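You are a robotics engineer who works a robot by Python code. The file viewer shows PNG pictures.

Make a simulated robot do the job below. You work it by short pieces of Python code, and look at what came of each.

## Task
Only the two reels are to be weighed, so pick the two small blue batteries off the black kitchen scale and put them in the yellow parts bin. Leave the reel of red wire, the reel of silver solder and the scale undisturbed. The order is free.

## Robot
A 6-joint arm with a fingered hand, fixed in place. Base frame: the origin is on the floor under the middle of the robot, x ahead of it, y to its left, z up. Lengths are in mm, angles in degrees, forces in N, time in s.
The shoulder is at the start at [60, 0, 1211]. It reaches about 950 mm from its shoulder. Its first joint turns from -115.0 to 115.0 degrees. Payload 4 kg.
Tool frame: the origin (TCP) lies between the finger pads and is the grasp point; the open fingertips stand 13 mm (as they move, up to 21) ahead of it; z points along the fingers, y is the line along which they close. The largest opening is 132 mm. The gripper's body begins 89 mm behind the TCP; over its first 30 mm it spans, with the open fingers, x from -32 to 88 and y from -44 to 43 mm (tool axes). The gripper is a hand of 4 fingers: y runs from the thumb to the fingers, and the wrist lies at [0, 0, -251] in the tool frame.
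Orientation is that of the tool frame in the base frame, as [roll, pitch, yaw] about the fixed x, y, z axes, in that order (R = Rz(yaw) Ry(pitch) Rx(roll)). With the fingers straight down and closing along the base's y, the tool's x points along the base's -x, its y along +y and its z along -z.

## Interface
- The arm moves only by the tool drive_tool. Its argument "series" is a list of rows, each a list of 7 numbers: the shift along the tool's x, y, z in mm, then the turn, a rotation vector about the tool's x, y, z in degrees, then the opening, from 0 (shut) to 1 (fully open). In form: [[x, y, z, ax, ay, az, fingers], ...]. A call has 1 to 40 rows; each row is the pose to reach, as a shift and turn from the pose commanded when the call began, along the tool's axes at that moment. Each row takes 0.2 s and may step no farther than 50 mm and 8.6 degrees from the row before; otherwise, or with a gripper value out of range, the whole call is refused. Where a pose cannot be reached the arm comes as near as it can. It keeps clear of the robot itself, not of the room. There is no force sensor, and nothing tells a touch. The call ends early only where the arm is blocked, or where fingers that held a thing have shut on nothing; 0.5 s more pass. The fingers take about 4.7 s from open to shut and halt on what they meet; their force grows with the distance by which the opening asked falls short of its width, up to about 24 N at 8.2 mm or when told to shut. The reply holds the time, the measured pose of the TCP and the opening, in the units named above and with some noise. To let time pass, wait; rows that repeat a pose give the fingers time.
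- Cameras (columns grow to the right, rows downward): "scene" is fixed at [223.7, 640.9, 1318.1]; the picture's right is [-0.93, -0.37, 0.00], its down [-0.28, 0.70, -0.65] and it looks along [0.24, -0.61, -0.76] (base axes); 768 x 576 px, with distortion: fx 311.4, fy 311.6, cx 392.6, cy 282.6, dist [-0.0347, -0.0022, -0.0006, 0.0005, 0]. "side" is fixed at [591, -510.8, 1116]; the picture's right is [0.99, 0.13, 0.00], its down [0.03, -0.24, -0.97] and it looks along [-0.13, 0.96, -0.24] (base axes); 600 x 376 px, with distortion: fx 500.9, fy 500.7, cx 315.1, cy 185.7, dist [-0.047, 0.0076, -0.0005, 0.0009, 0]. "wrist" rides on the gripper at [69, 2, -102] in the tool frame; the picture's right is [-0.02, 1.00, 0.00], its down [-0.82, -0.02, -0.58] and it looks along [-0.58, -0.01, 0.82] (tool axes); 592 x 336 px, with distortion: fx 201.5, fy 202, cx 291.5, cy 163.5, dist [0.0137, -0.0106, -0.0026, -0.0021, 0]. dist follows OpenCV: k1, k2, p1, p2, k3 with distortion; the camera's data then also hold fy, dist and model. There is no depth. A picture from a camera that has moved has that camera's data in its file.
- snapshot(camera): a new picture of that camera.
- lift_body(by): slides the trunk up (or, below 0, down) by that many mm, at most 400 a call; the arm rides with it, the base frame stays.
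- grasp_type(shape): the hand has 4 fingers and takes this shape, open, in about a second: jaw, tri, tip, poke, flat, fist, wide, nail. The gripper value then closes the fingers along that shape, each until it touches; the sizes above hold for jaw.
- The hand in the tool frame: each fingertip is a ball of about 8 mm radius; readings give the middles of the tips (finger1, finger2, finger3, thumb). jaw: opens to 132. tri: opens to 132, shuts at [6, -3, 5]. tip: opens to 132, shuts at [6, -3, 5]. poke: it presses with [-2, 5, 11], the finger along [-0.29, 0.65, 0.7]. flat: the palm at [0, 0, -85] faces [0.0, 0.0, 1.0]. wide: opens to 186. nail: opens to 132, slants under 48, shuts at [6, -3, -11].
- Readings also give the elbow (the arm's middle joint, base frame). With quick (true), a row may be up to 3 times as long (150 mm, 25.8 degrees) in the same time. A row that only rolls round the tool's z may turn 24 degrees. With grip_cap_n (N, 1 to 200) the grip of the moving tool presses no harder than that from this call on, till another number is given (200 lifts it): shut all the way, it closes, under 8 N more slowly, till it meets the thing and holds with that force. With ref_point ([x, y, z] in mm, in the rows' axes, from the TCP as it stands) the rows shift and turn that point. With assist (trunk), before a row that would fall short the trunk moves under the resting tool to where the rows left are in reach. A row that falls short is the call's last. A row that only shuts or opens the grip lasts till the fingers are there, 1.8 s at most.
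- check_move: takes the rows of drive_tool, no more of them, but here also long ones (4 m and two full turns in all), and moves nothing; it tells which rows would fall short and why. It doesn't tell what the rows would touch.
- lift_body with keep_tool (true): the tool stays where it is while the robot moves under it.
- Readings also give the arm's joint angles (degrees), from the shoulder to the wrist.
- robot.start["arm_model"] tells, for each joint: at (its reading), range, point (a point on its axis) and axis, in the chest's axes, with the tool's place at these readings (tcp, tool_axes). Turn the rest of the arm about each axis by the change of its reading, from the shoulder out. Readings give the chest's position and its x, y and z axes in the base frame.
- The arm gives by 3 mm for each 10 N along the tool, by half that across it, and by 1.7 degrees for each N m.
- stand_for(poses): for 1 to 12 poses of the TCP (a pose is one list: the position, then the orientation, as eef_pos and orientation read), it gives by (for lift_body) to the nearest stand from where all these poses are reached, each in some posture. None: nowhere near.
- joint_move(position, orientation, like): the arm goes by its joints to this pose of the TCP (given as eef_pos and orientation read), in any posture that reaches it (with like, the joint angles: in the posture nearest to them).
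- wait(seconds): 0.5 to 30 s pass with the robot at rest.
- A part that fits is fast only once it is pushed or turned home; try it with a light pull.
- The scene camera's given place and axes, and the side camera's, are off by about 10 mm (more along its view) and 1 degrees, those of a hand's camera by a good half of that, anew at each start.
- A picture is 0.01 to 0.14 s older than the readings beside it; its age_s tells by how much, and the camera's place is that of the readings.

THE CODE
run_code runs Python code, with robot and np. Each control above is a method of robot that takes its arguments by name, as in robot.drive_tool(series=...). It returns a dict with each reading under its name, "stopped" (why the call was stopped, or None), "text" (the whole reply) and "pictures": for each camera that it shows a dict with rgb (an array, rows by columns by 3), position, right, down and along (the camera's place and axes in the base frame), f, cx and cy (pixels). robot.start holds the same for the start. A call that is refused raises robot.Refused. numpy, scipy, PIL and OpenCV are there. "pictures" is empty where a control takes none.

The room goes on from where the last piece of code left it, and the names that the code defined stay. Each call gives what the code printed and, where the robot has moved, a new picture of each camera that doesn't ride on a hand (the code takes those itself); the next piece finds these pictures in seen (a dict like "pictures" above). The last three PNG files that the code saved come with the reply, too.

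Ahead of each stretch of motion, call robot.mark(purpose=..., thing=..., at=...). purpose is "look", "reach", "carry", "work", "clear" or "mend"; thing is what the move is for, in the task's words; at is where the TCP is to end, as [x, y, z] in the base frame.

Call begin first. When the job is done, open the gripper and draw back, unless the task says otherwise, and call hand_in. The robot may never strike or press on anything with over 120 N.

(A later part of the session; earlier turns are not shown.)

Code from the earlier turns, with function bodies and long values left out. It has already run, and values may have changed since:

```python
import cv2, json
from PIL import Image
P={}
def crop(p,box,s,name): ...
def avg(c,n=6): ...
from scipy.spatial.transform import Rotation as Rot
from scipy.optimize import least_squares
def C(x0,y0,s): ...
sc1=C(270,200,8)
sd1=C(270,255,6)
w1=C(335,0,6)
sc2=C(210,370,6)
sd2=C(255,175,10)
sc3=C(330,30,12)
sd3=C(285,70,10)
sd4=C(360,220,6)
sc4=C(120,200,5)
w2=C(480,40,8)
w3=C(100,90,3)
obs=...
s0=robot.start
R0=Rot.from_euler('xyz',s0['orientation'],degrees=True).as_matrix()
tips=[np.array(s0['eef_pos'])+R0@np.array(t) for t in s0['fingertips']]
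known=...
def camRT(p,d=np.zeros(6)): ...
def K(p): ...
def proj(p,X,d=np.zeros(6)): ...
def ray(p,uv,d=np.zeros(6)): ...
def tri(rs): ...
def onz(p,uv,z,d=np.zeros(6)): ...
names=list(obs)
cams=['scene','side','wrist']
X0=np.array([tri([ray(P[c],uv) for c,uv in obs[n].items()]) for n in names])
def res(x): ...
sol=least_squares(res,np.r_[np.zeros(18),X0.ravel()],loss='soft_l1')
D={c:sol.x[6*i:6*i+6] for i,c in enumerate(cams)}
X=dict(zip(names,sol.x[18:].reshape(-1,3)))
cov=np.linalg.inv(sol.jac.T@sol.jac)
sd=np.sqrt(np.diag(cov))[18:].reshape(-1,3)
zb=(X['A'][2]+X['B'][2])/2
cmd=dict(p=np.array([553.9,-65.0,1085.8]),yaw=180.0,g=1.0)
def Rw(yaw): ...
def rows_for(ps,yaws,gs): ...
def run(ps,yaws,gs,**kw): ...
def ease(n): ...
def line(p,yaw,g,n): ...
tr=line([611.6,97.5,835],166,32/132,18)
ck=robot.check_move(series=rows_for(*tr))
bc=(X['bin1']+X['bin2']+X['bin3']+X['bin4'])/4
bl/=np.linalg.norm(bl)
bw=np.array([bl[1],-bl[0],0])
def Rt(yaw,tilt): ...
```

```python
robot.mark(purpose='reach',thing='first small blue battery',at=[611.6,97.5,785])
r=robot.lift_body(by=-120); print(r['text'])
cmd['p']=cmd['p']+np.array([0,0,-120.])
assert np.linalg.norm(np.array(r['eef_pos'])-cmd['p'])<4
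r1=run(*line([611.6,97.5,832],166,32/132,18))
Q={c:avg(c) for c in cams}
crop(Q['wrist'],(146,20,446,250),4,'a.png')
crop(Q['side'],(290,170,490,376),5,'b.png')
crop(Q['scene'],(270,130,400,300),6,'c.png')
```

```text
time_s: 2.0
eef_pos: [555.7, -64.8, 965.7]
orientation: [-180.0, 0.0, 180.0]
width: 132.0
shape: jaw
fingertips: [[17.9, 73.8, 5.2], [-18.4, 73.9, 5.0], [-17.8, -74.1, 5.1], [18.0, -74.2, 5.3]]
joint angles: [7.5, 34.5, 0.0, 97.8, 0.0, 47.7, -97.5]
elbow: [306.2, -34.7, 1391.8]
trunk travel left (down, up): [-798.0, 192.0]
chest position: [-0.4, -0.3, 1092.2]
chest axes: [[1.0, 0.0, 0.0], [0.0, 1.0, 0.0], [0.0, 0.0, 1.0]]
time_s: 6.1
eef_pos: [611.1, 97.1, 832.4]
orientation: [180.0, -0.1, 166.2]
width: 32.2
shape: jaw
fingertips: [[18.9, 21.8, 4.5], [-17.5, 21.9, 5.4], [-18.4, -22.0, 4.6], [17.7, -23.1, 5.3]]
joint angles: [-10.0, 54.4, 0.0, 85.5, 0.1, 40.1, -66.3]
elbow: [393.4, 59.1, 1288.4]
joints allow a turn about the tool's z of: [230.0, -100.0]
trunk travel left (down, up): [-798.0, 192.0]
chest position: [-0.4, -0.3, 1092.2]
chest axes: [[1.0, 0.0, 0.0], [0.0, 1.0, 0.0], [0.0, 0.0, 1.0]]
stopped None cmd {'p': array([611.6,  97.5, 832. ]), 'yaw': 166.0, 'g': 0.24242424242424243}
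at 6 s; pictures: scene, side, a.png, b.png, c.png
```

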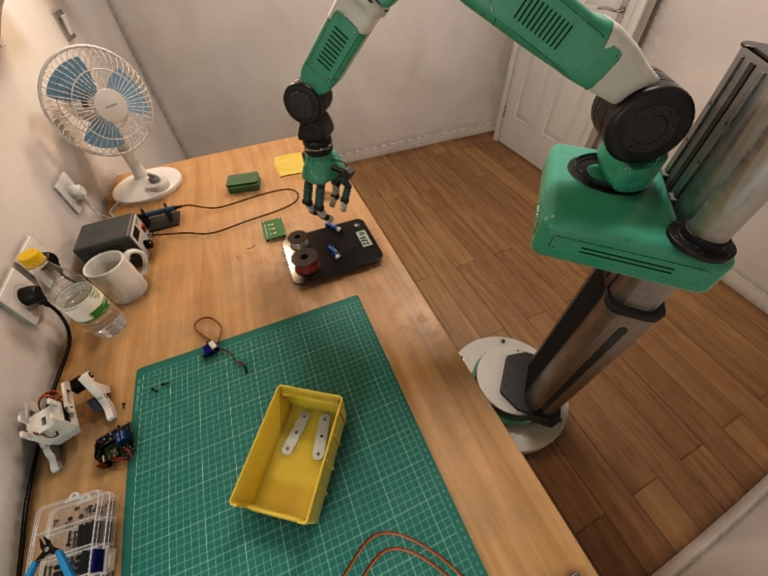

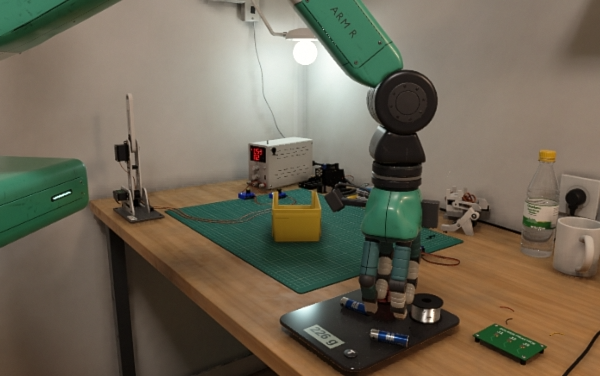

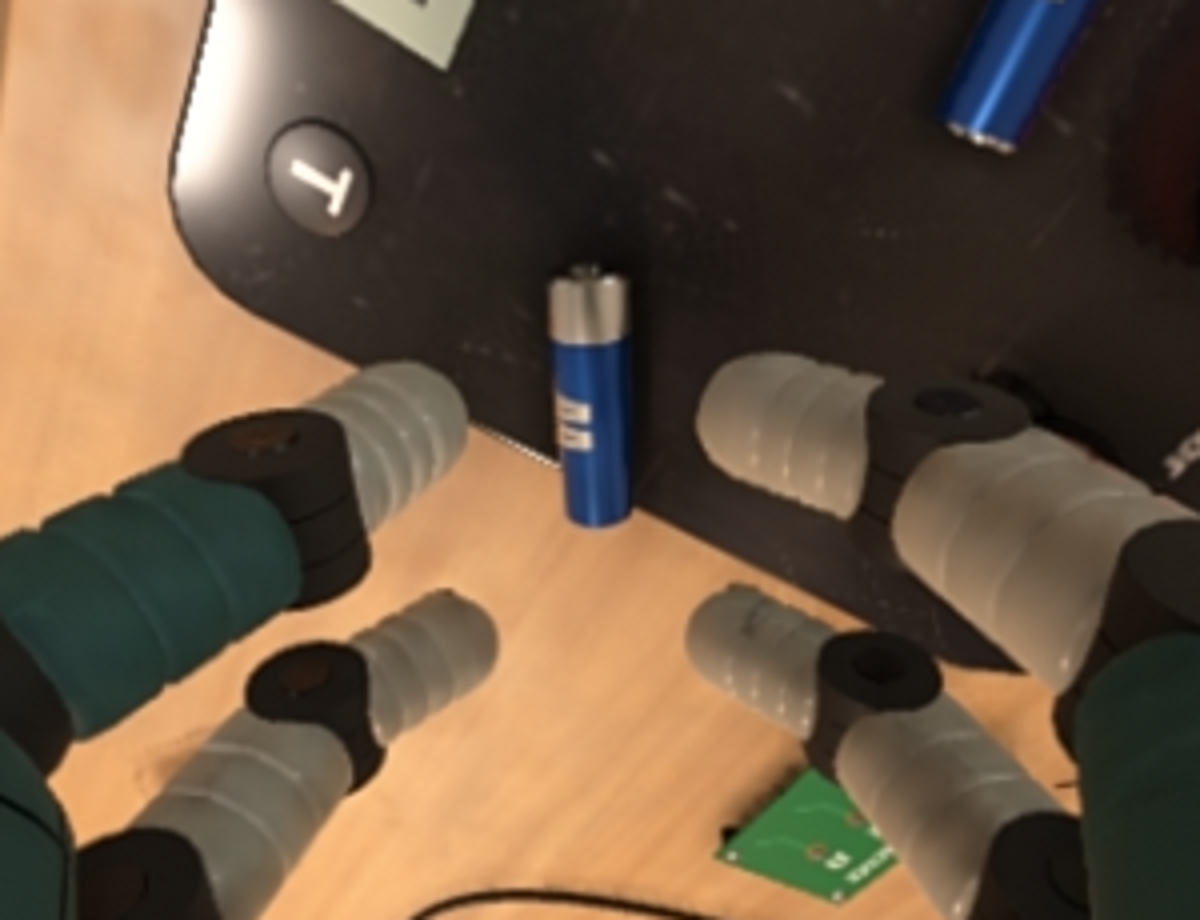

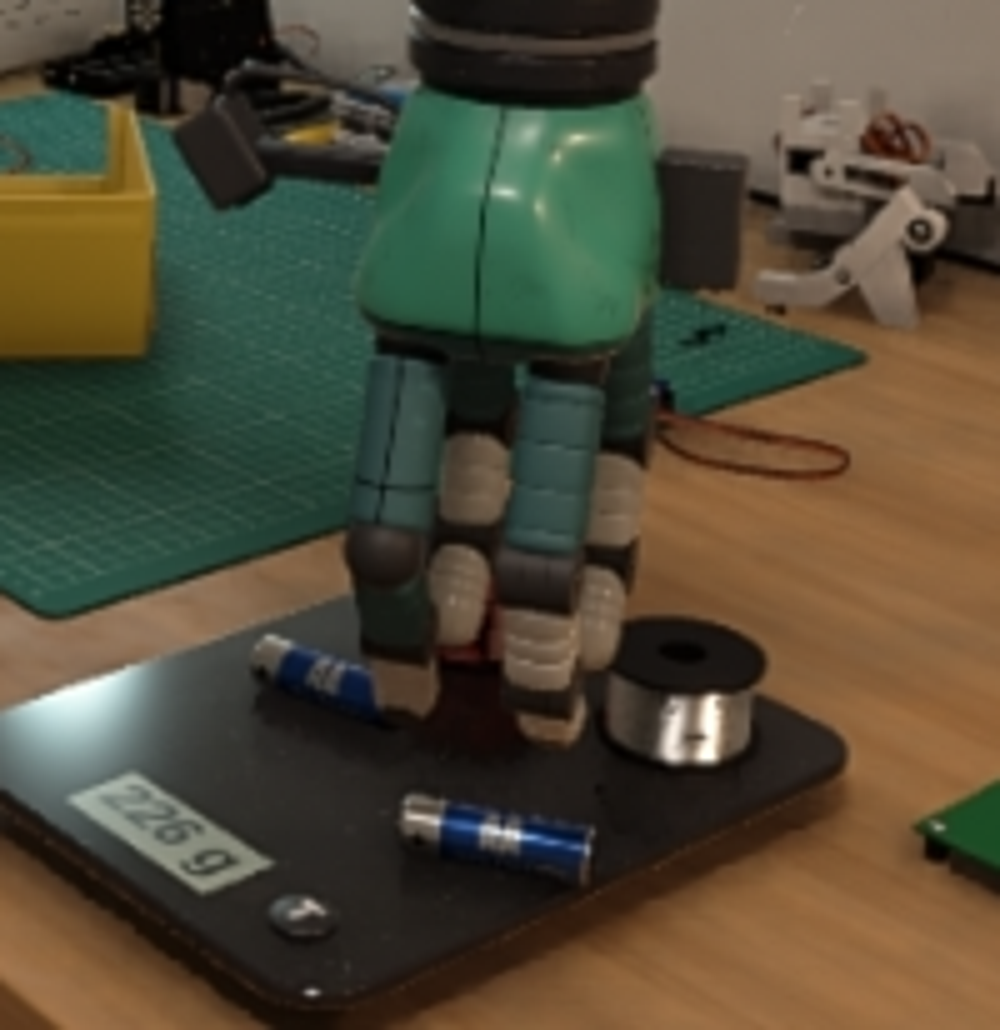

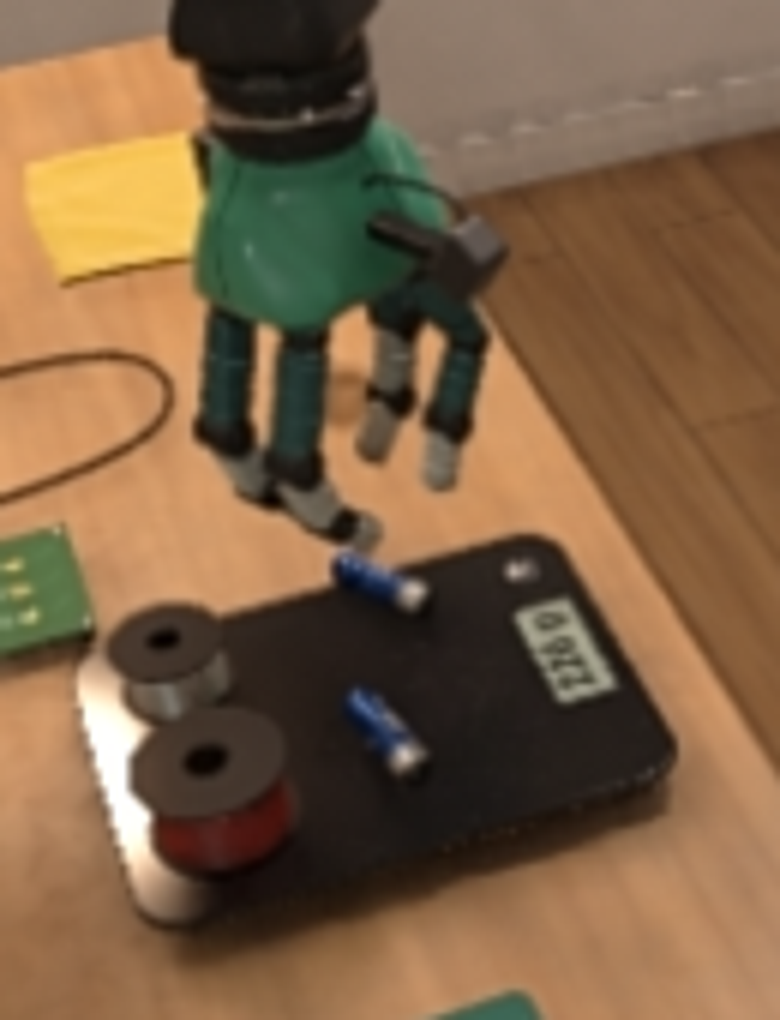

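```python
crop(Q['wrist'],(0,0,592,336),2,'a.png')
crop(Q['wrist'],(360,0,592,270),4,'b.png')
crop(Q['wrist'],(200,0,330,165),7,'c.png')
print({k:v for k,v in Q['wrist'].items() if k!='rgb'})
```

```text
{'position': array([543.5, 116.5, 934.1]), 'right': array([0.3, 1. , 0. ]), 'down': array([ 0.8, -0.2,  0.6]), 'along': array([ 0.6, -0.2, -0.8]), 'f': 201.5, 'cx': 291.5, 'cy': 163.5, 'fy': 202.0, 'dist': array([ 0., -0., -0., -0.,  0.]), 'model': 'radial', 'age_s': 0.026}
at 6 s; pictures: a.png, b.png, c.png
```

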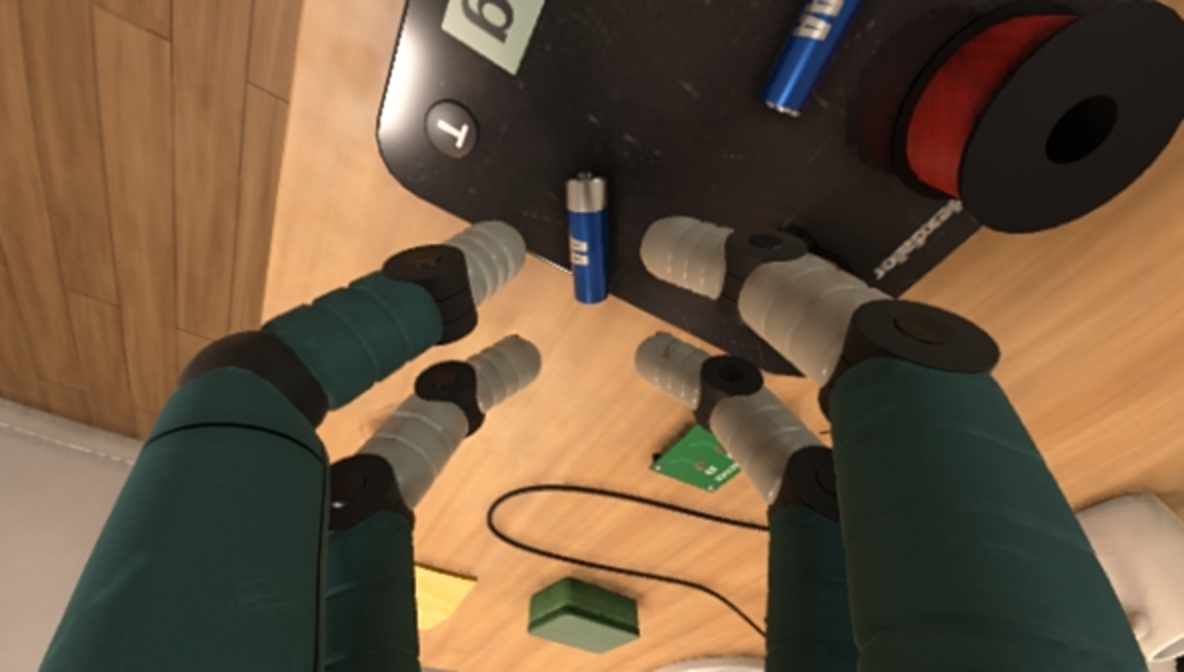

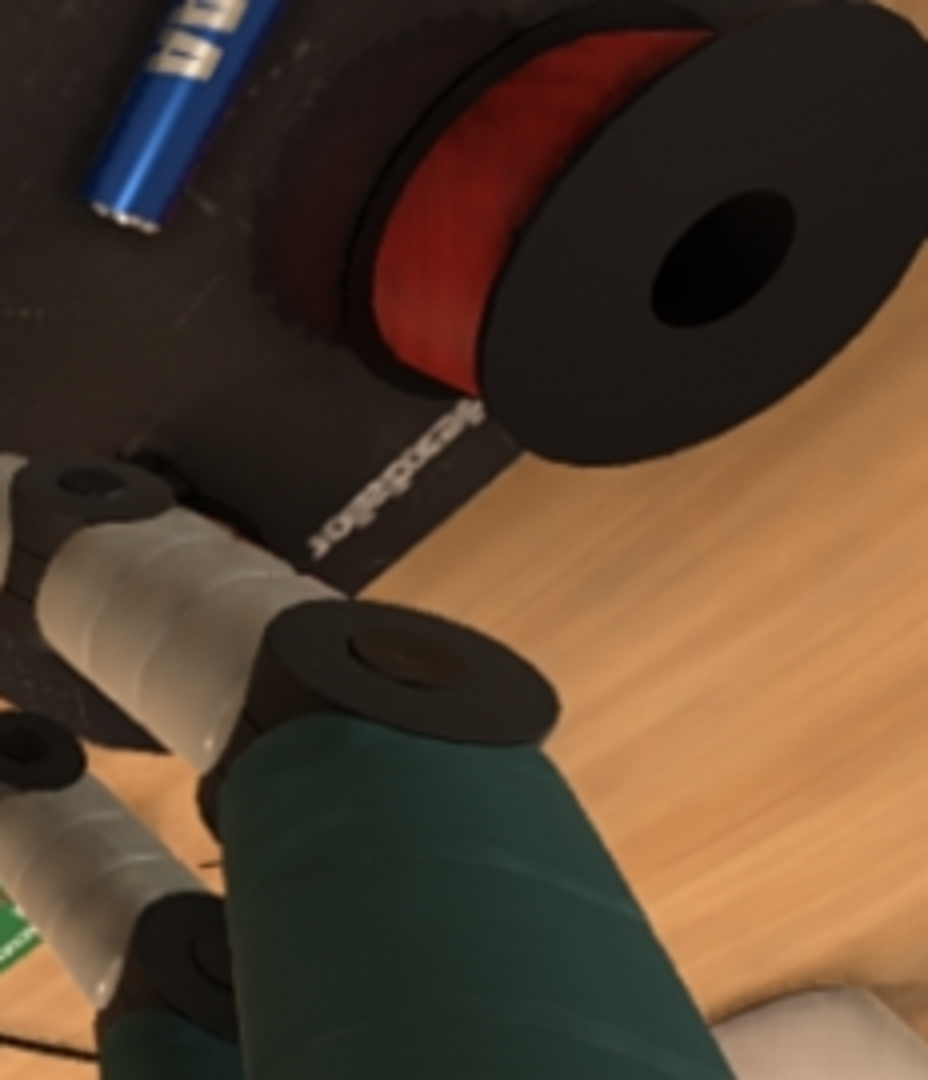

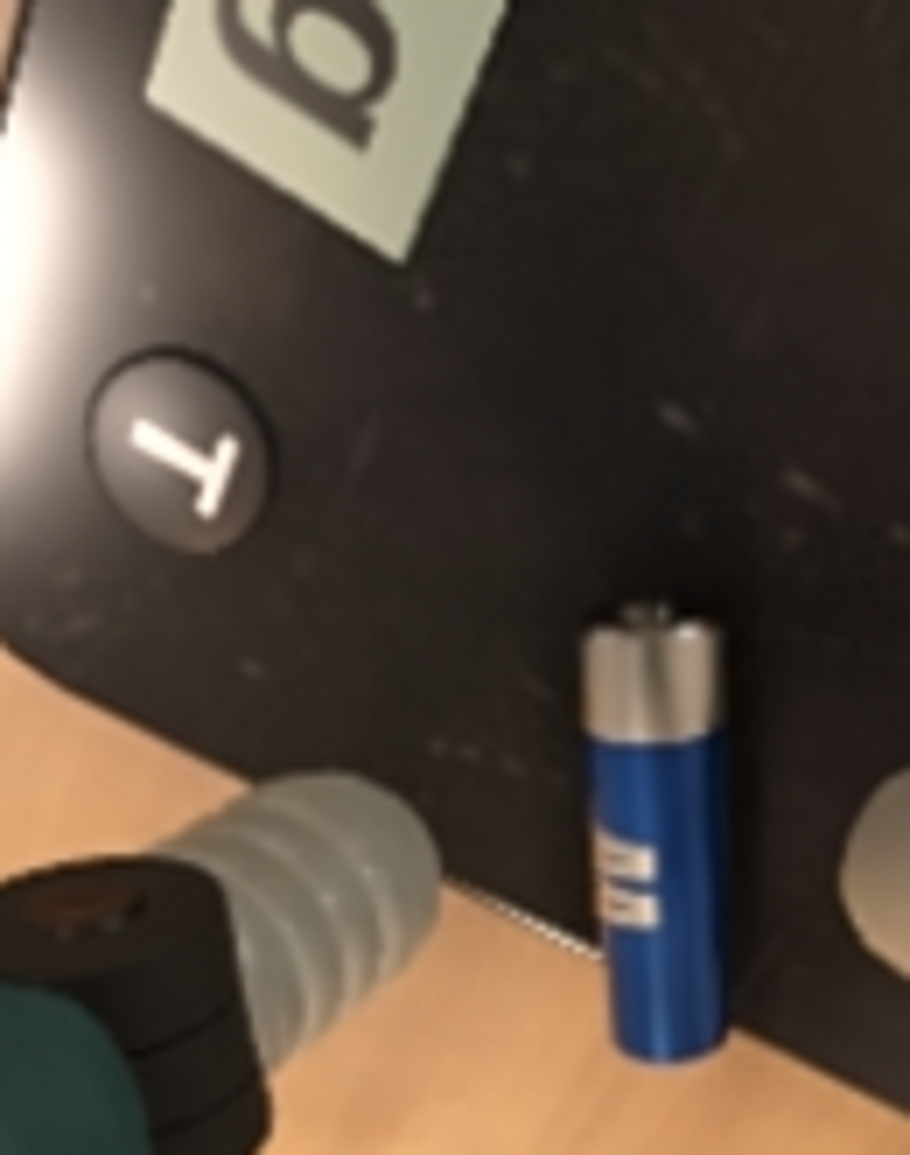

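```python
q1=C(146,20,4); q2=C(360,0,4); q3=C(200,0,7); q0=C(0,0,2); qs=C(290,170,5); qc=C(270,130,6)
V=dict(P); V['w2']=Q['wrist']; camof=dict(scene='scene',side='side',wrist='wrist',w2='wrist')
obs['TR']['w2']=q3(402,265); obs['BR']['w2']=q3(144,98); obs['T']['w2']=q3(181,455); obs['red']['w2']=q2(723,260)
obs['p4']['w2']=q1(714,855); obs['p3']['w2']=q1(836,905)
def tipsW(r):
    R=Rot.from_euler('xyz',r['orientation'],degrees=True).as_matrix(); return [np.array(r['eef_pos'])+R@np.array(t) for t in r['fingertips']]
t1=tipsW(r1)
known2=[(c,x,uv,0.6) for c,x,uv in known if c!='wrist']+[('w2',t1[0],q1(764,418),1.0),('w2',t1[1],q1(733,634),1.0),('w2',t1[2],q1(450,640),1.0),('w2',t1[3],q1(408,420),1.0),
 ('scene',t1[0],qc(365,530),0.7),('side',t1[0],qs(457,622),2.5),('side',t1[3],qs(408,690),1.0),('side',t1[2],qs(553,718),1.0)]
for c,x,uv,s in known2: print(c,proj(V[c],x,D[camof[c]]),np.array(uv))
```

```text
scene [365.8  88.4] [365.8  88.2]
scene [349.3  86.3] [349.2  86.6]
scene [378.6  66. ] [378.3  66.2]
scene [393.1  67.6] [393.2  67.6]
side [327.2 106.5] [326.7 106.3]
side [354.9 121.3] [355.7 121.7]
side [305.7 120.7] [305.3 120.3]
w2 [336.3 123.8] [336.5 124. ]
w2 [330.  177.8] [328.8 178. ]
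w2 [259.4 181.2] [258.  179.5]
w2 [249.2 127.4] [247.5 124.5]
scene [330.  217.7] [330.3 217.8]
side [380.  292.3] [380.9 293.9]
side [372.1 307.4] [371.1 307.5]
side [400.8 311.5] [400.1 313.1]
at 6 s; pictures: none, as the robot has not moved
```

```python
known2=[(c,x,uv,0.6) for c,x,uv in known if c!='wrist']+[(c,x,uv,1.5 if c=='w2' else s) for c,x,uv,s in known2[7:]]
def res(x):
    D={c:x[6*i:6*i+6] for i,c in enumerate(cams)}; e1=x[18:24]; e2=x[24:30]; X=x[30:].reshape(-1,3); r=[]
    DD=dict(scene=D['scene'],side=D['side'],wrist=D['wrist']+e1,w2=D['wrist']+e2)
    for n,Xi in zip(names,X):
        for c,uv in obs[n].items(): r+=list((proj(V[c],Xi,DD[c])-uv)/(0.8 if n in 'AB' or n in('T','knot') else 0.4))
    for c,Xi,uv,s in known2: r+=list((proj(V[c],Xi,DD[c])-uv)/s)
    for c in cams:
        s=0.55 if c=='wrist' else 1
        r+=list(D[c]/(np.array([6,6,20,.6,.6,.6])*s))
    for e in(e1,e2): r+=list(e/np.array([.5,.5,.5,.1,.1,.1]))
    zz=X[:4,2]; r+=list((zz-zz.mean())/0.3)
    r.append((X[names.index('mat1'),2]-X[names.index('mat2'),2])/0.5)
    zz=X[7:11,2]; r+=list((zz-zz.mean())/0.7)
    zz=X[15:19,2]; r+=list((zz-zz.mean())/0.5)
    return np.array(r)
sol=least_squares(res,np.r_[np.concatenate([D[c] for c in cams]),np.zeros(12),np.array([X[n] for n in names]).ravel()],loss='soft_l1')
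D={c:sol.x[6*i:6*i+6] for i,c in enumerate(cams)}; X=dict(zip(names,sol.x[30:].reshape(-1,3))); Dw2=D['wrist']+sol.x[24:30]
print(D,sol.x[18:30],sol.cost)
cov=np.linalg.inv(sol.jac.T@sol.jac); sd=np.sqrt(np.diag(cov))[30:].reshape(-1,3)
for i,n in enumerate(names): print(n,X[n],sd[i])
zs=np.mean([X[n][2] for n in names[:4]]); zb=zs+7.2
def cyl(c,ang,L=49.2,r=7.15):
    a=np.array([np.cos(np.radians(ang)),np.sin(np.radians(ang)),0]); b=np.array([-a[1],a[0],0]); th=np.linspace(0,2*np.pi,40)
    return [np.array([c+s*a*L/2+r*(np.cos(t)*b+np.sin(t)*np.array([0,0,1])) for t in th]) for s in(-1,1)]
def overlay(p,d,box,s,curves,name):
    im=np.array(Image.fromarray(p['rgb']).crop(box).resize(((box[2]-box[0])*s,(box[3]-box[1])*s),Image.BICUBIC))
    for cv in curves:
        uv=(proj(p,cv,d)-box[:2]+0.5)*s; cv2.polylines(im,[uv.round().astype(np.int32)],False,(0,255,0),1)
    Image.fromarray(im).save(name)
e=[onz(Q['wrist'],q3(*uv),zb,Dw2) for uv in [(583,640),(724,636),(613,1040),(730,1036)]]
print(np.array(e),np.linalg.norm(e[0]-e[1]),np.linalg.norm(e[2]-e[3]))
a=(e[0]+e[1])/2;b=(e[2]+e[3])/2; cA=(a+b)/2; angA=np.degrees(np.arctan2(*(b-a)[[1,0]])); print(cA,angA,np.linalg.norm(a-b))
overlay(Q['wrist'],Dw2,(250,60,340,170),8,cyl(cA,angA),'a.png')
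overlay(Q['side'],D['side'],(355,300,425,360),12,cyl(cA,angA),'b.png')
# reel radius
for uv in [(478,370),(600,466),(560,185),(820,370),(700,42)]:
    q=onz(Q['wrist'],q2(*uv),X['red'][2],Dw2); print('reel r',np.linalg.norm(q-X['red']))
# finger profile in tool frame
R1=Rot.from_euler('xyz',r1['orientation'],degrees=True).as_matrix(); p1=np.array(r1['eef_pos'])
def ontoolx(p,r,uv,x,d):
    R=Rot.from_euler('xyz',r['orientation'],degrees=True).as_matrix(); t,v=ray(p,uv,d); t=R.T@(t-np.array(r['eef_pos'])); v=R.T@v; return t+v*(x-t[0])/v[0]
for n,uv,x in [('f1 dist',q1(948,408),28.5),('f1 dist out',q1(1030,412),28.5),('f2 dist',q1(880,668),-8),('f2 dist out',q1(941,680),-8),('f3 dist',q1(305,682),-9),('f3 out',q1(246,692),-9),('th dist',q1(265,447),28),('th out',q1(182,455),28),('f1 mid',q0(925,336),30),('f1 mid out',q0(999,352),30),('f3 mid',q0(345,490),-8)]:
    print(n,ontoolx(Q['wrist'],r1,uv,x,Dw2))
```

```text
{'scene': array([-4.3,  3.4, 30.3,  0.3,  0.2, -0.6]), 'side': array([-0.1, -3.1, 10.3, -0.8, -0.4,  0.4]), 'wrist': array([-2.2,  0.4, 13.5,  0.3, -0. , -0. ])} [-0.  -0.  -0.   0.   0.  -0.1 -0.   0.   0.1  0.  -0.   0. ] 23.726092974247514
TL [511.8 131.9 770.7] [0.8 1.  1. ]
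TR [554.9  88.6 770.8] [0.6 0.6 0.9]
BL [495.2 115.  770.7] [0.8 0.9 1. ]
BR [537.9  71.5 770.8] [0.7 0.6 0.9]
T [563.8  62.8 773.2] [0.7 0.8 1.3]
red [605.4 238.5 804.3] [0.8 1.  1. ]
sil [665.4 178.5 795.7] [0.9 1.  1.1]
bin1 [372.8 496.  831. ] [1.6 1.8 1.7]
bin2 [470.9 516.6 830.7] [1.6 1.7 1.7]
bin3 [341.3 650.6 831.2] [2.  2.1 1.9]
bin4 [440.1 670.1 831.3] [2.  2.  1.9]
mat1 [468.5 261.9 754.1] [1.1 1.4 1.3]
mat2 [781.  575.6 754. ] [1.8 1.9 1.4]
plug [584.1 496.9 759.4] [1.5 1.6 1.5]
servo [672.5 481.8 767.6] [1.5 1.5 1.4]
p1 [728.4 149.4 760.1] [1.  1.3 1.2]
p2 [766.4 187.8 760.4] [1.3 1.3 1.2]
p3 [822.8 130.5 760.7] [1.1 1.  1.1]
p4 [784.2  93.9 760.3] [1.1 0.9 1.1]
A [611.9  98.3 777.9] [1.  1.6 1.6]
B [563.6 181.7 779.8] [1.1 1.9 1.9]
knot [723.4 -52.3 750.6] [3.1 2.  3.8]
[[589.2  95.8 777.9]
 [592.5 109.6 777.9]
 [634.8  85.9 777.9]
 [638.   99.6 777.9]] 14.165994648075841 14.038257719061583
[613.6  97.7 777.9] -12.318680247839069 46.62975777319708
reel r 30.79640303802602
reel r 29.655395844235137
reel r 29.709423585405066
reel r 29.905213896861433
reel r 30.67852037623683
f1 dist [ 28.5  35.5 -16.6]
f1 dist out [ 28.5  42.9 -18. ]
f2 dist [ -8.   36.6 -14.2]
f2 dist out [ -8.   43.4 -16.6]
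f3 dist [ -9.  -37.4 -13.6]
f3 out [ -9.  -44.5 -15.3]
th dist [ 28.  -30.8 -20.9]
th out [ 28.  -38.1 -22.2]
f1 mid [ 30.   43.8 -49.2]
f1 mid out [ 30.   50.4 -52.7]
f3 mid [ -8.  -47.6 -45.1]
at 6 s; pictures: a.png, b.png
```

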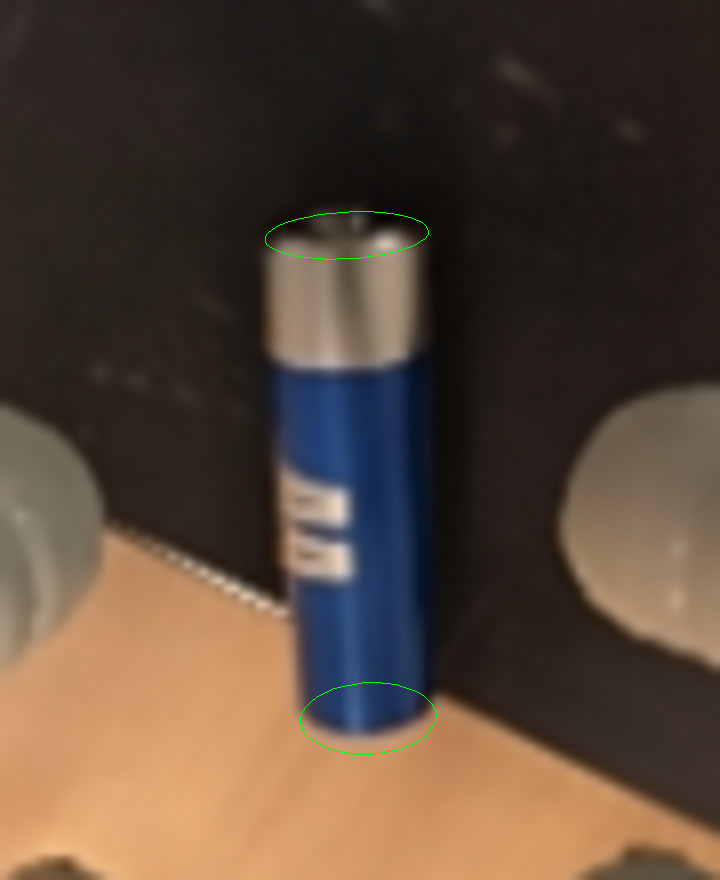

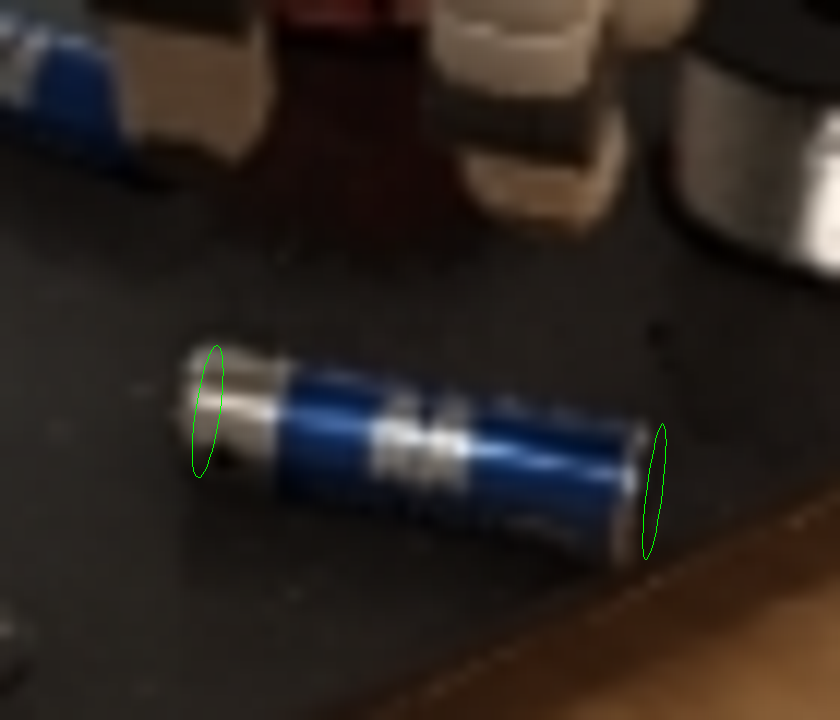

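```python
r2=run(*line([612.2,98.3,784.5],167,26/132,6))
Q2={c:avg(c,3) for c in ['wrist','side']}
crop(Q2['wrist'],(146,40,446,250),4,'a.png')
crop(Q2['side'],(340,270,450,370),9,'b.png')
```

```text
time_s: 7.7
eef_pos: [610.4, 98.6, 781.9]
orientation: [-180.0, -0.1, 166.6]
width: 25.7
shape: jaw
fingertips: [[18.5, 20.4, 5.6], [-17.8, 20.1, 4.7], [-17.8, -20.5, 5.7], [17.5, -20.4, 4.5]]
joint angles: [-10.1, 59.6, 0.0, 84.7, 0.1, 35.8, -66.7]
elbow: [410.5, 63.8, 1258.6]
joints allow a turn about the tool's z of: [240.0, -100.0]
trunk travel left (down, up): [-798.0, 192.0]
chest position: [-0.4, -0.3, 1092.2]
chest axes: [[1.0, 0.0, 0.0], [0.0, 1.0, 0.0], [0.0, 0.0, 1.0]]
stopped None cmd {'p': array([612.2,  98.3, 784.5]), 'yaw': 167.0, 'g': 0.19696969696969696}
at 8 s; pictures: scene, side, a.png, b.png
```

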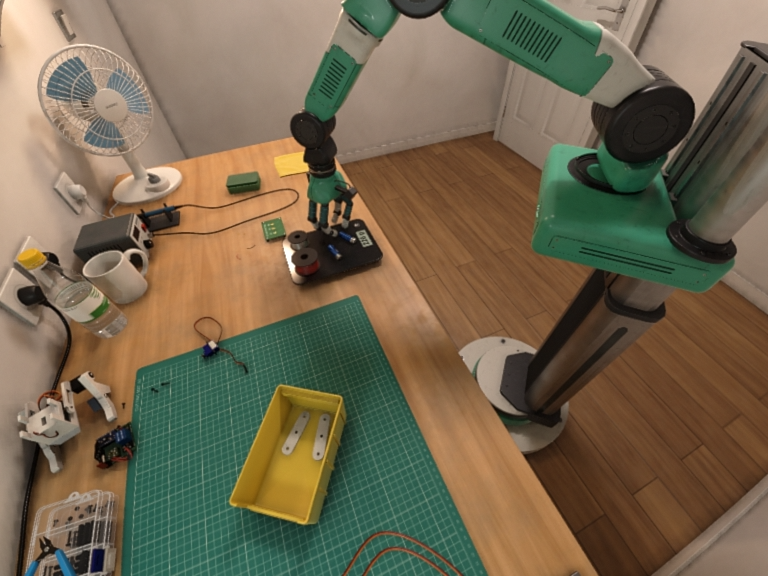

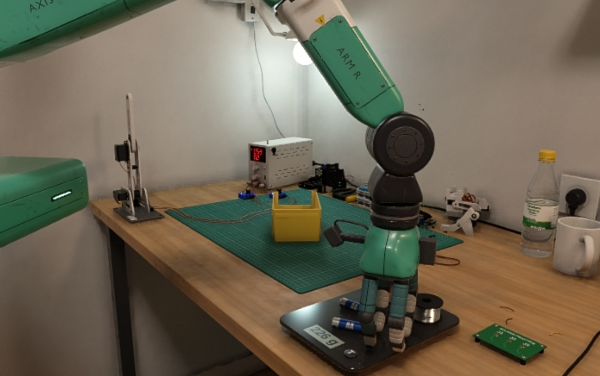

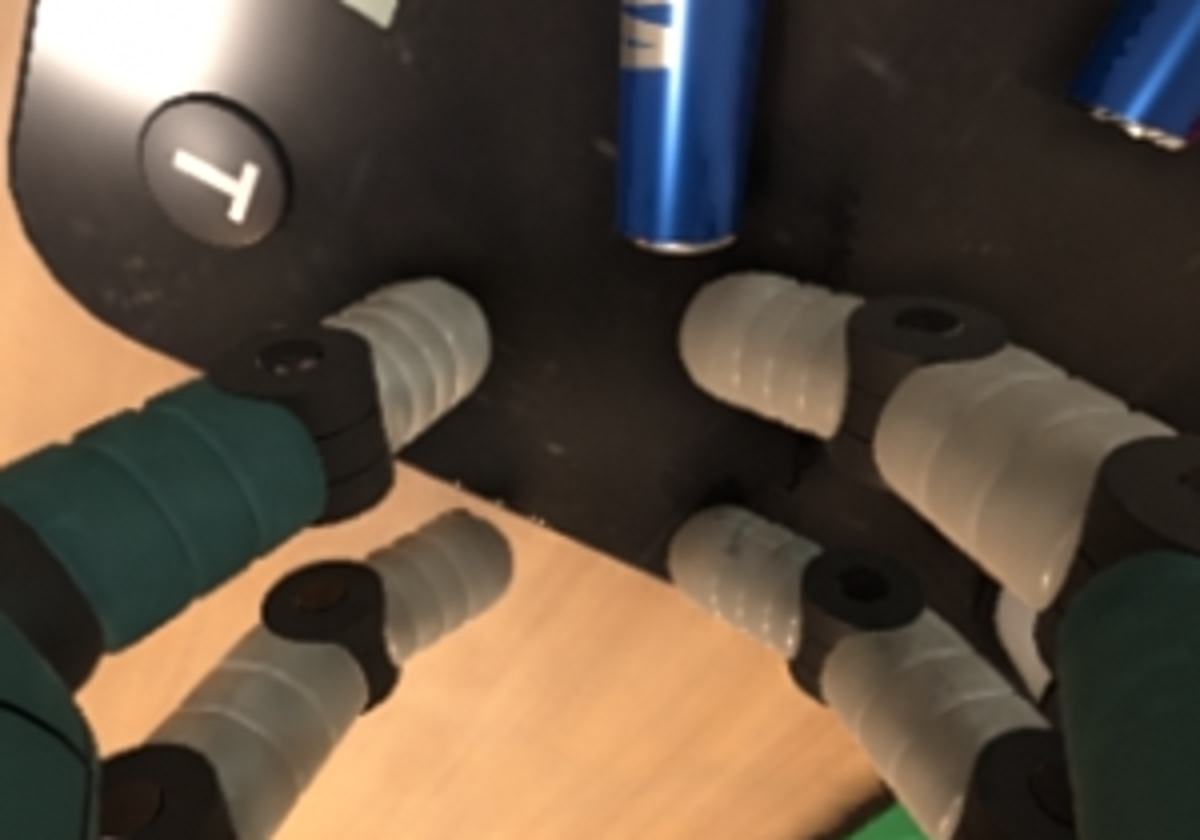

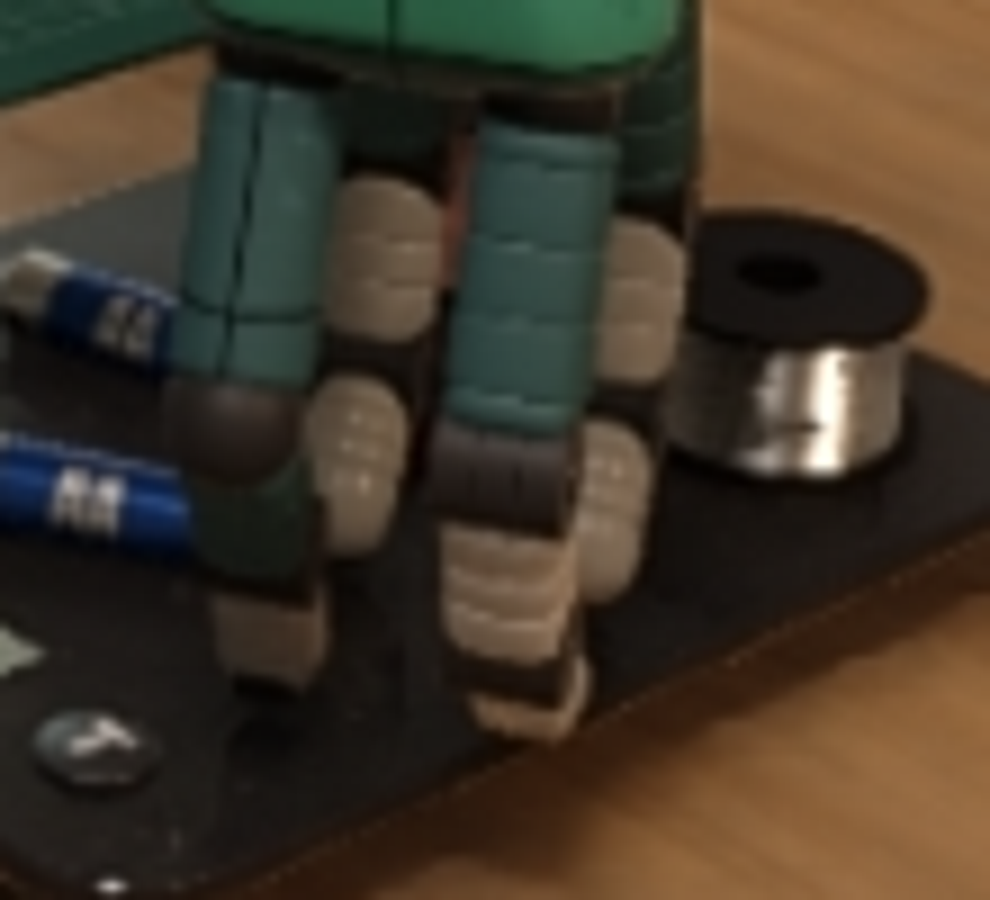

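```python
Q3={c:avg(c) for c in cams}
rr=robot.snapshot(camera='wrist'); print(rr['text'])
crop(Q3['wrist'],(0,0,592,336),2,'a.png')
def pair(pa,pb,box,s,name,vert=True):
    ims=[np.array(Image.fromarray(p['rgb']).crop(box).resize(((box[2]-box[0])*s,(box[3]-box[1])*s),Image.BICUBIC)) for p in(pa,pb)]
    Image.fromarray(np.vstack(ims) if vert else np.hstack(ims)).save(name)
pair(Q3['side'],P['side'],(270,255,470,376),6,'b.png')
pair(Q3['scene'],P['scene'],(270,200,400,300),8,'c.png')
print(Q3['wrist']['position'],Q2['wrist']['position'])
```

```text
taken
[545.3 117.6 886.5] [545.3 117.6 886.5]
at 8 s; pictures: a.png, b.png, c.png
```

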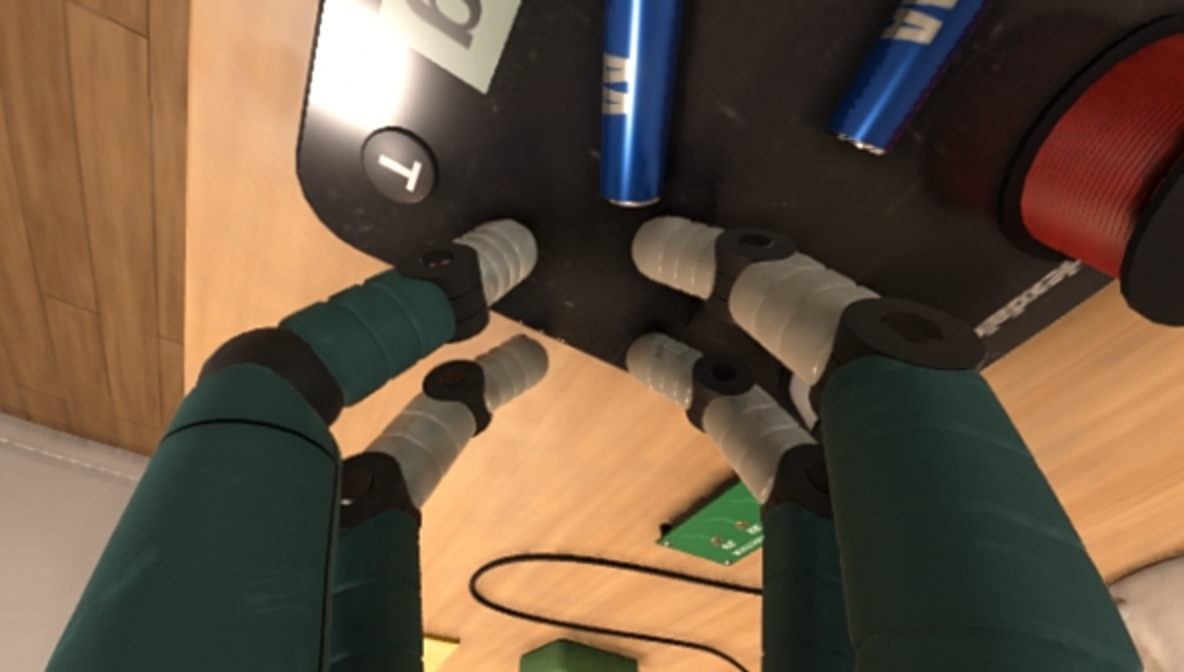

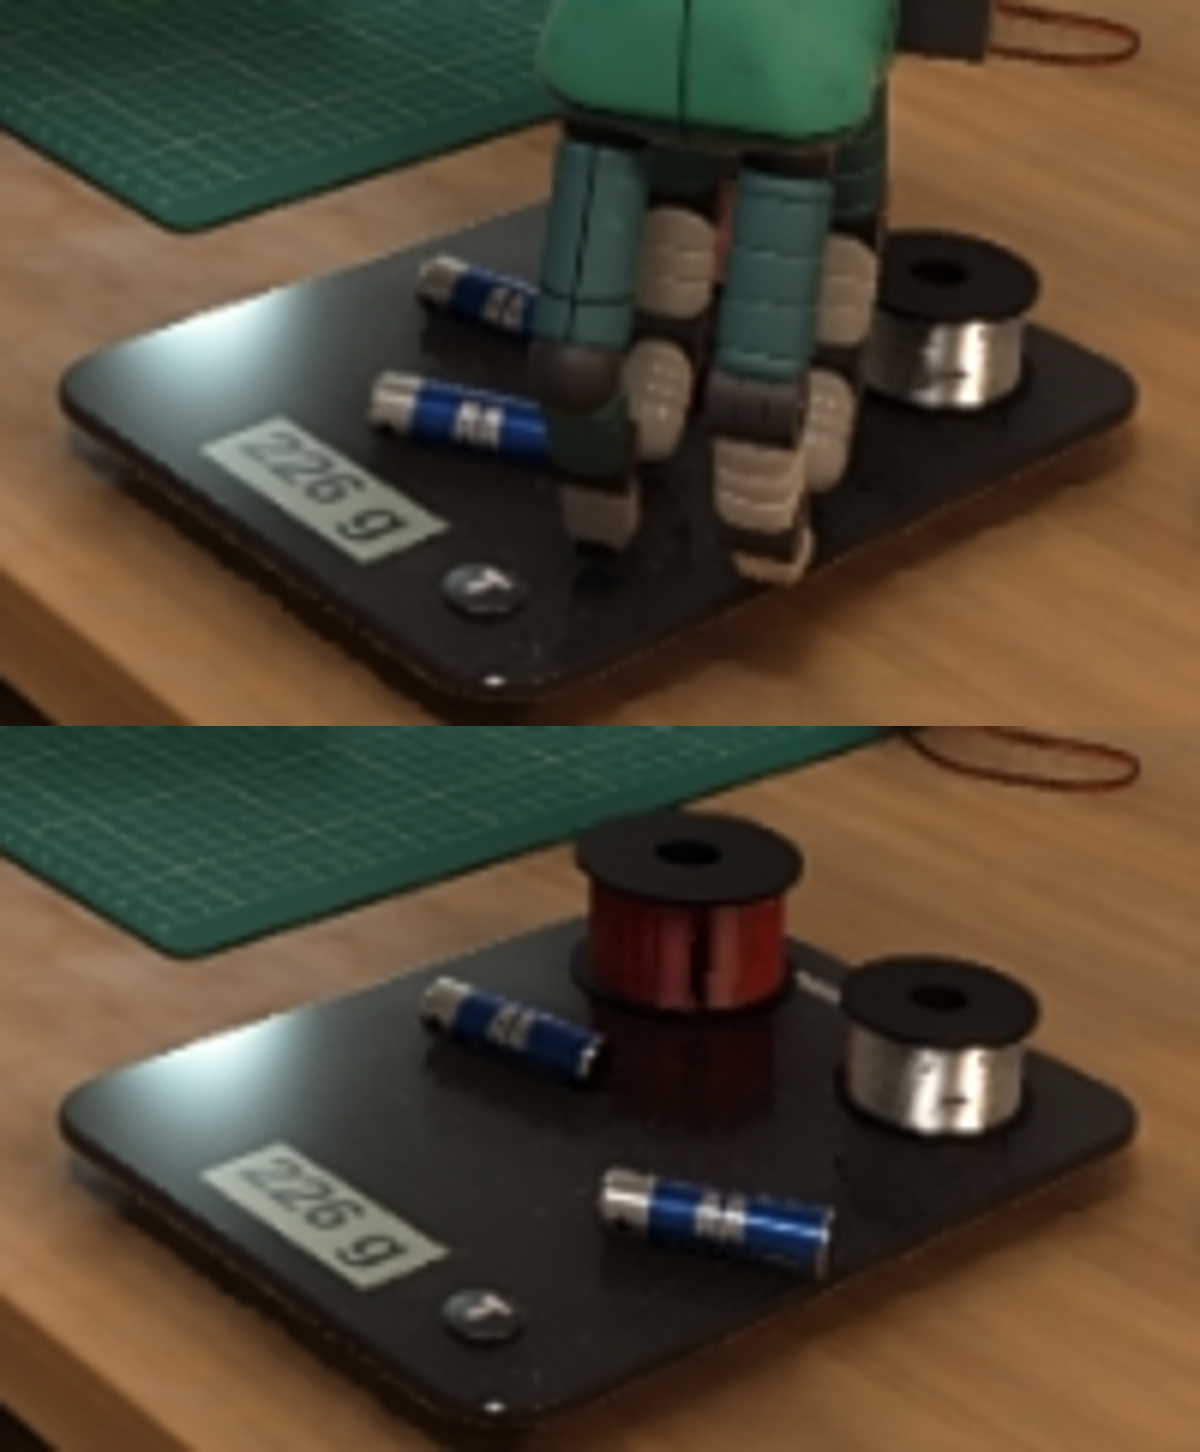

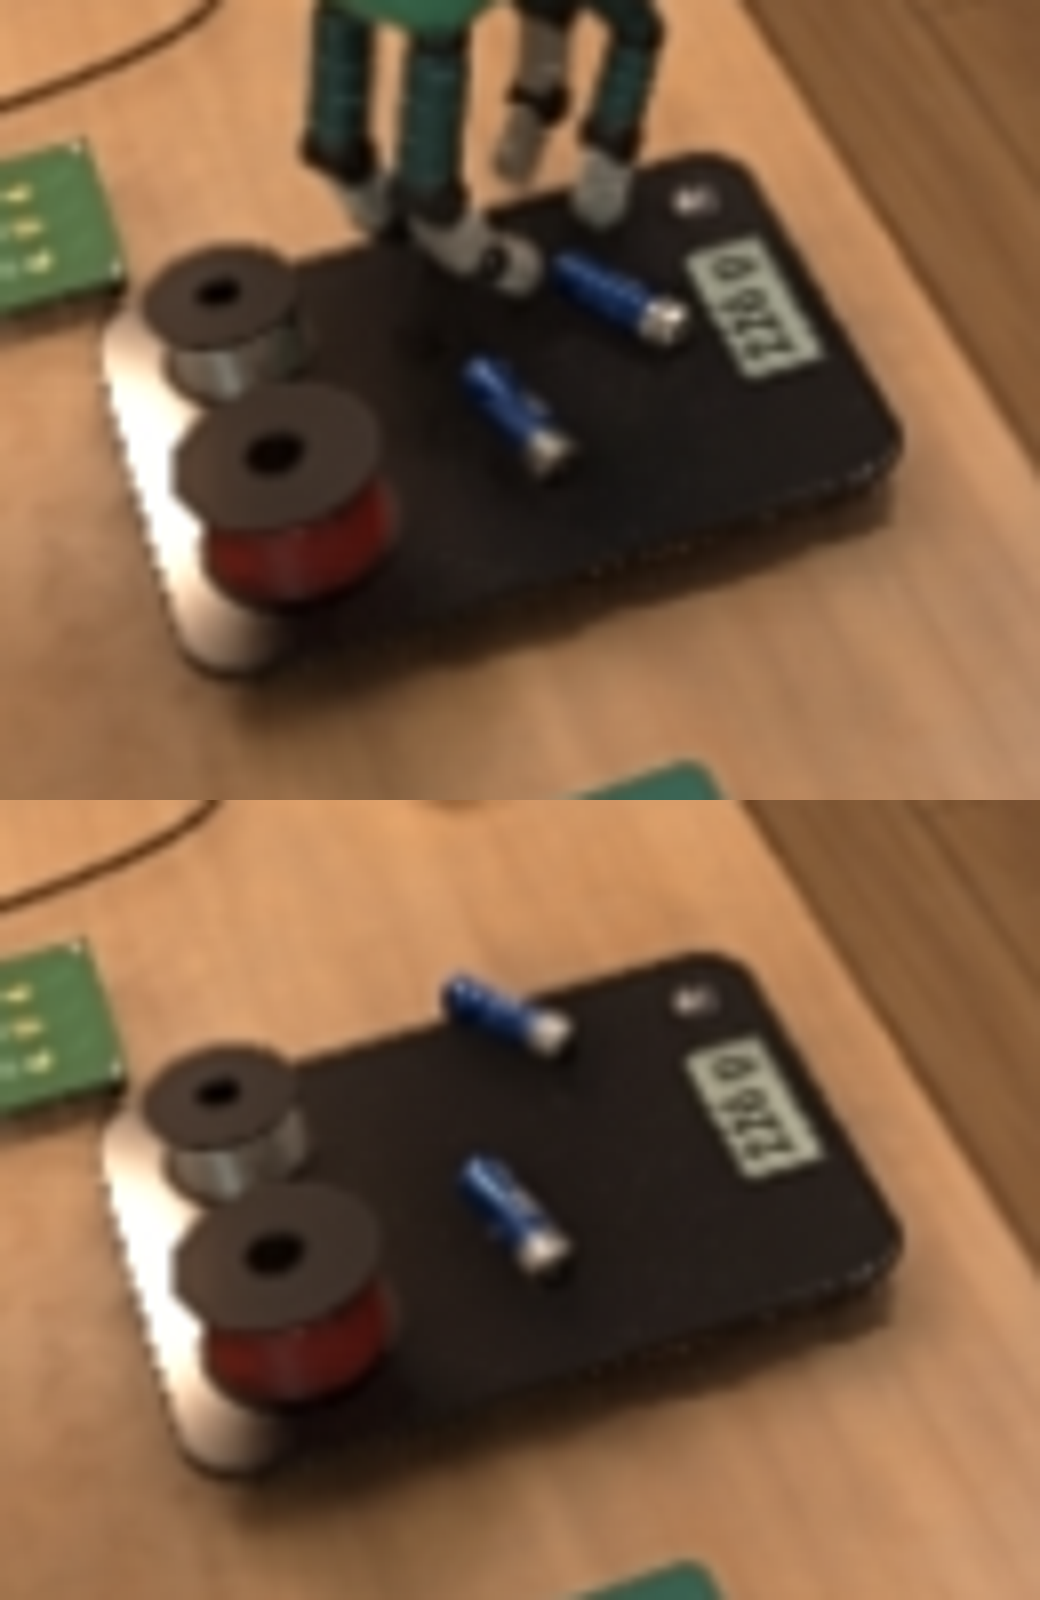

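```python
# wrist camera mount in the tool frame, averaged over the pictures with their commanded poses
ms=[(P['wrist'],np.array([553.9,-65.0,1085.8]),180),(Q['wrist'],np.array([611.6,97.5,832]),166),(Q3['wrist'],np.array([612.2,98.3,784.5]),167)]
np.set_printoptions(precision=2,suppress=True)
for p,t,y in ms: print(Rw(y).T@(p['position']-t),Rw(y).T@p['along']*100,Rw(y).T@p['right']*100)
W=Q3['wrist']
for n,uv in dict(TR=q0(486,94),T=q0(400,165),p4=q0(655,541),p3=q0(727,567)).items(): print(n,proj(W,X[n],D['wrist']),uv)
def fitbat(p,d,L,Rr,z):
    a=[onz(p,uv,z,d) for uv in L]; b=[onz(p,uv,z,d) for uv in Rr]
    m=[(i+j)/2 for i,j in zip(a,b)]; v=m[1]-m[0]; v/=np.linalg.norm(v)
    print('mids',m,'ang',np.degrees(np.arctan2(v[1],v[0])),'w',[np.linalg.norm(i-j) for i,j in zip(a,b)]); return m,v
m,v=fitbat(W,D['wrist'],[q0(606,2),q0(601,195)],[q0(683,2),q0(662,196)],zb); cA=m[1]-v*24.6; angA=np.degrees(np.arctan2(v[1],v[0])); print(cA)
m,v=fitbat(W,D['wrist'],[q0(899,2),q0(828,128)],[q0(992,2),q0(888,152)],zb); cB=m[1]-v*24.6; angB=np.degrees(np.arctan2(v[1],v[0])); print(cB)
cv=cyl(cA,angA)+cyl(cB,angB)
overlay(W,D['wrist'],(270,0,520,130),5,cv,'a.png')
overlay(Q3['side'],D['side'],(320,285,400,345),12,cv,'b.png')
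overlay(Q3['scene'],D['scene'],(315,220,370,270),16,cv,'c.png')
```

```text
[  69.2    3.2 -103.2] [-57.74  -1.36  81.64] [-2.37 99.97 -0.01]
[  70.67    1.96 -102.1 ] [-57.69  -1.1   81.68] [-2.07 99.98 -0.12]
[  69.53    3.76 -102.  ] [-57.65  -1.81  81.69] [-3.09 99.95  0.04]
TR [238.53  41.56] (242.5, 46.5)
T [195.02  79.07] (199.5, 82.0)
p4 [327.06 269.45] (327.0, 270.0)
p3 [362.07 281.41] (363.0, 283.0)
mids [array([550.44, 125.92, 777.95]), array([585.22, 116.72, 777.95])] ang -14.814747076969352 w [np.float64(14.51818122389528), np.float64(14.733033861983277)]
[561.44 123.01 777.95]
mids [array([564.69, 181.53, 777.95]), array([586.26, 168.13, 777.95])] ang -31.843315805352773 w [np.float64(18.16303315529058), np.float64(16.21748679442951)]
[565.37 181.11 777.95]
at 8 s; pictures: a.png, b.png, c.png
```

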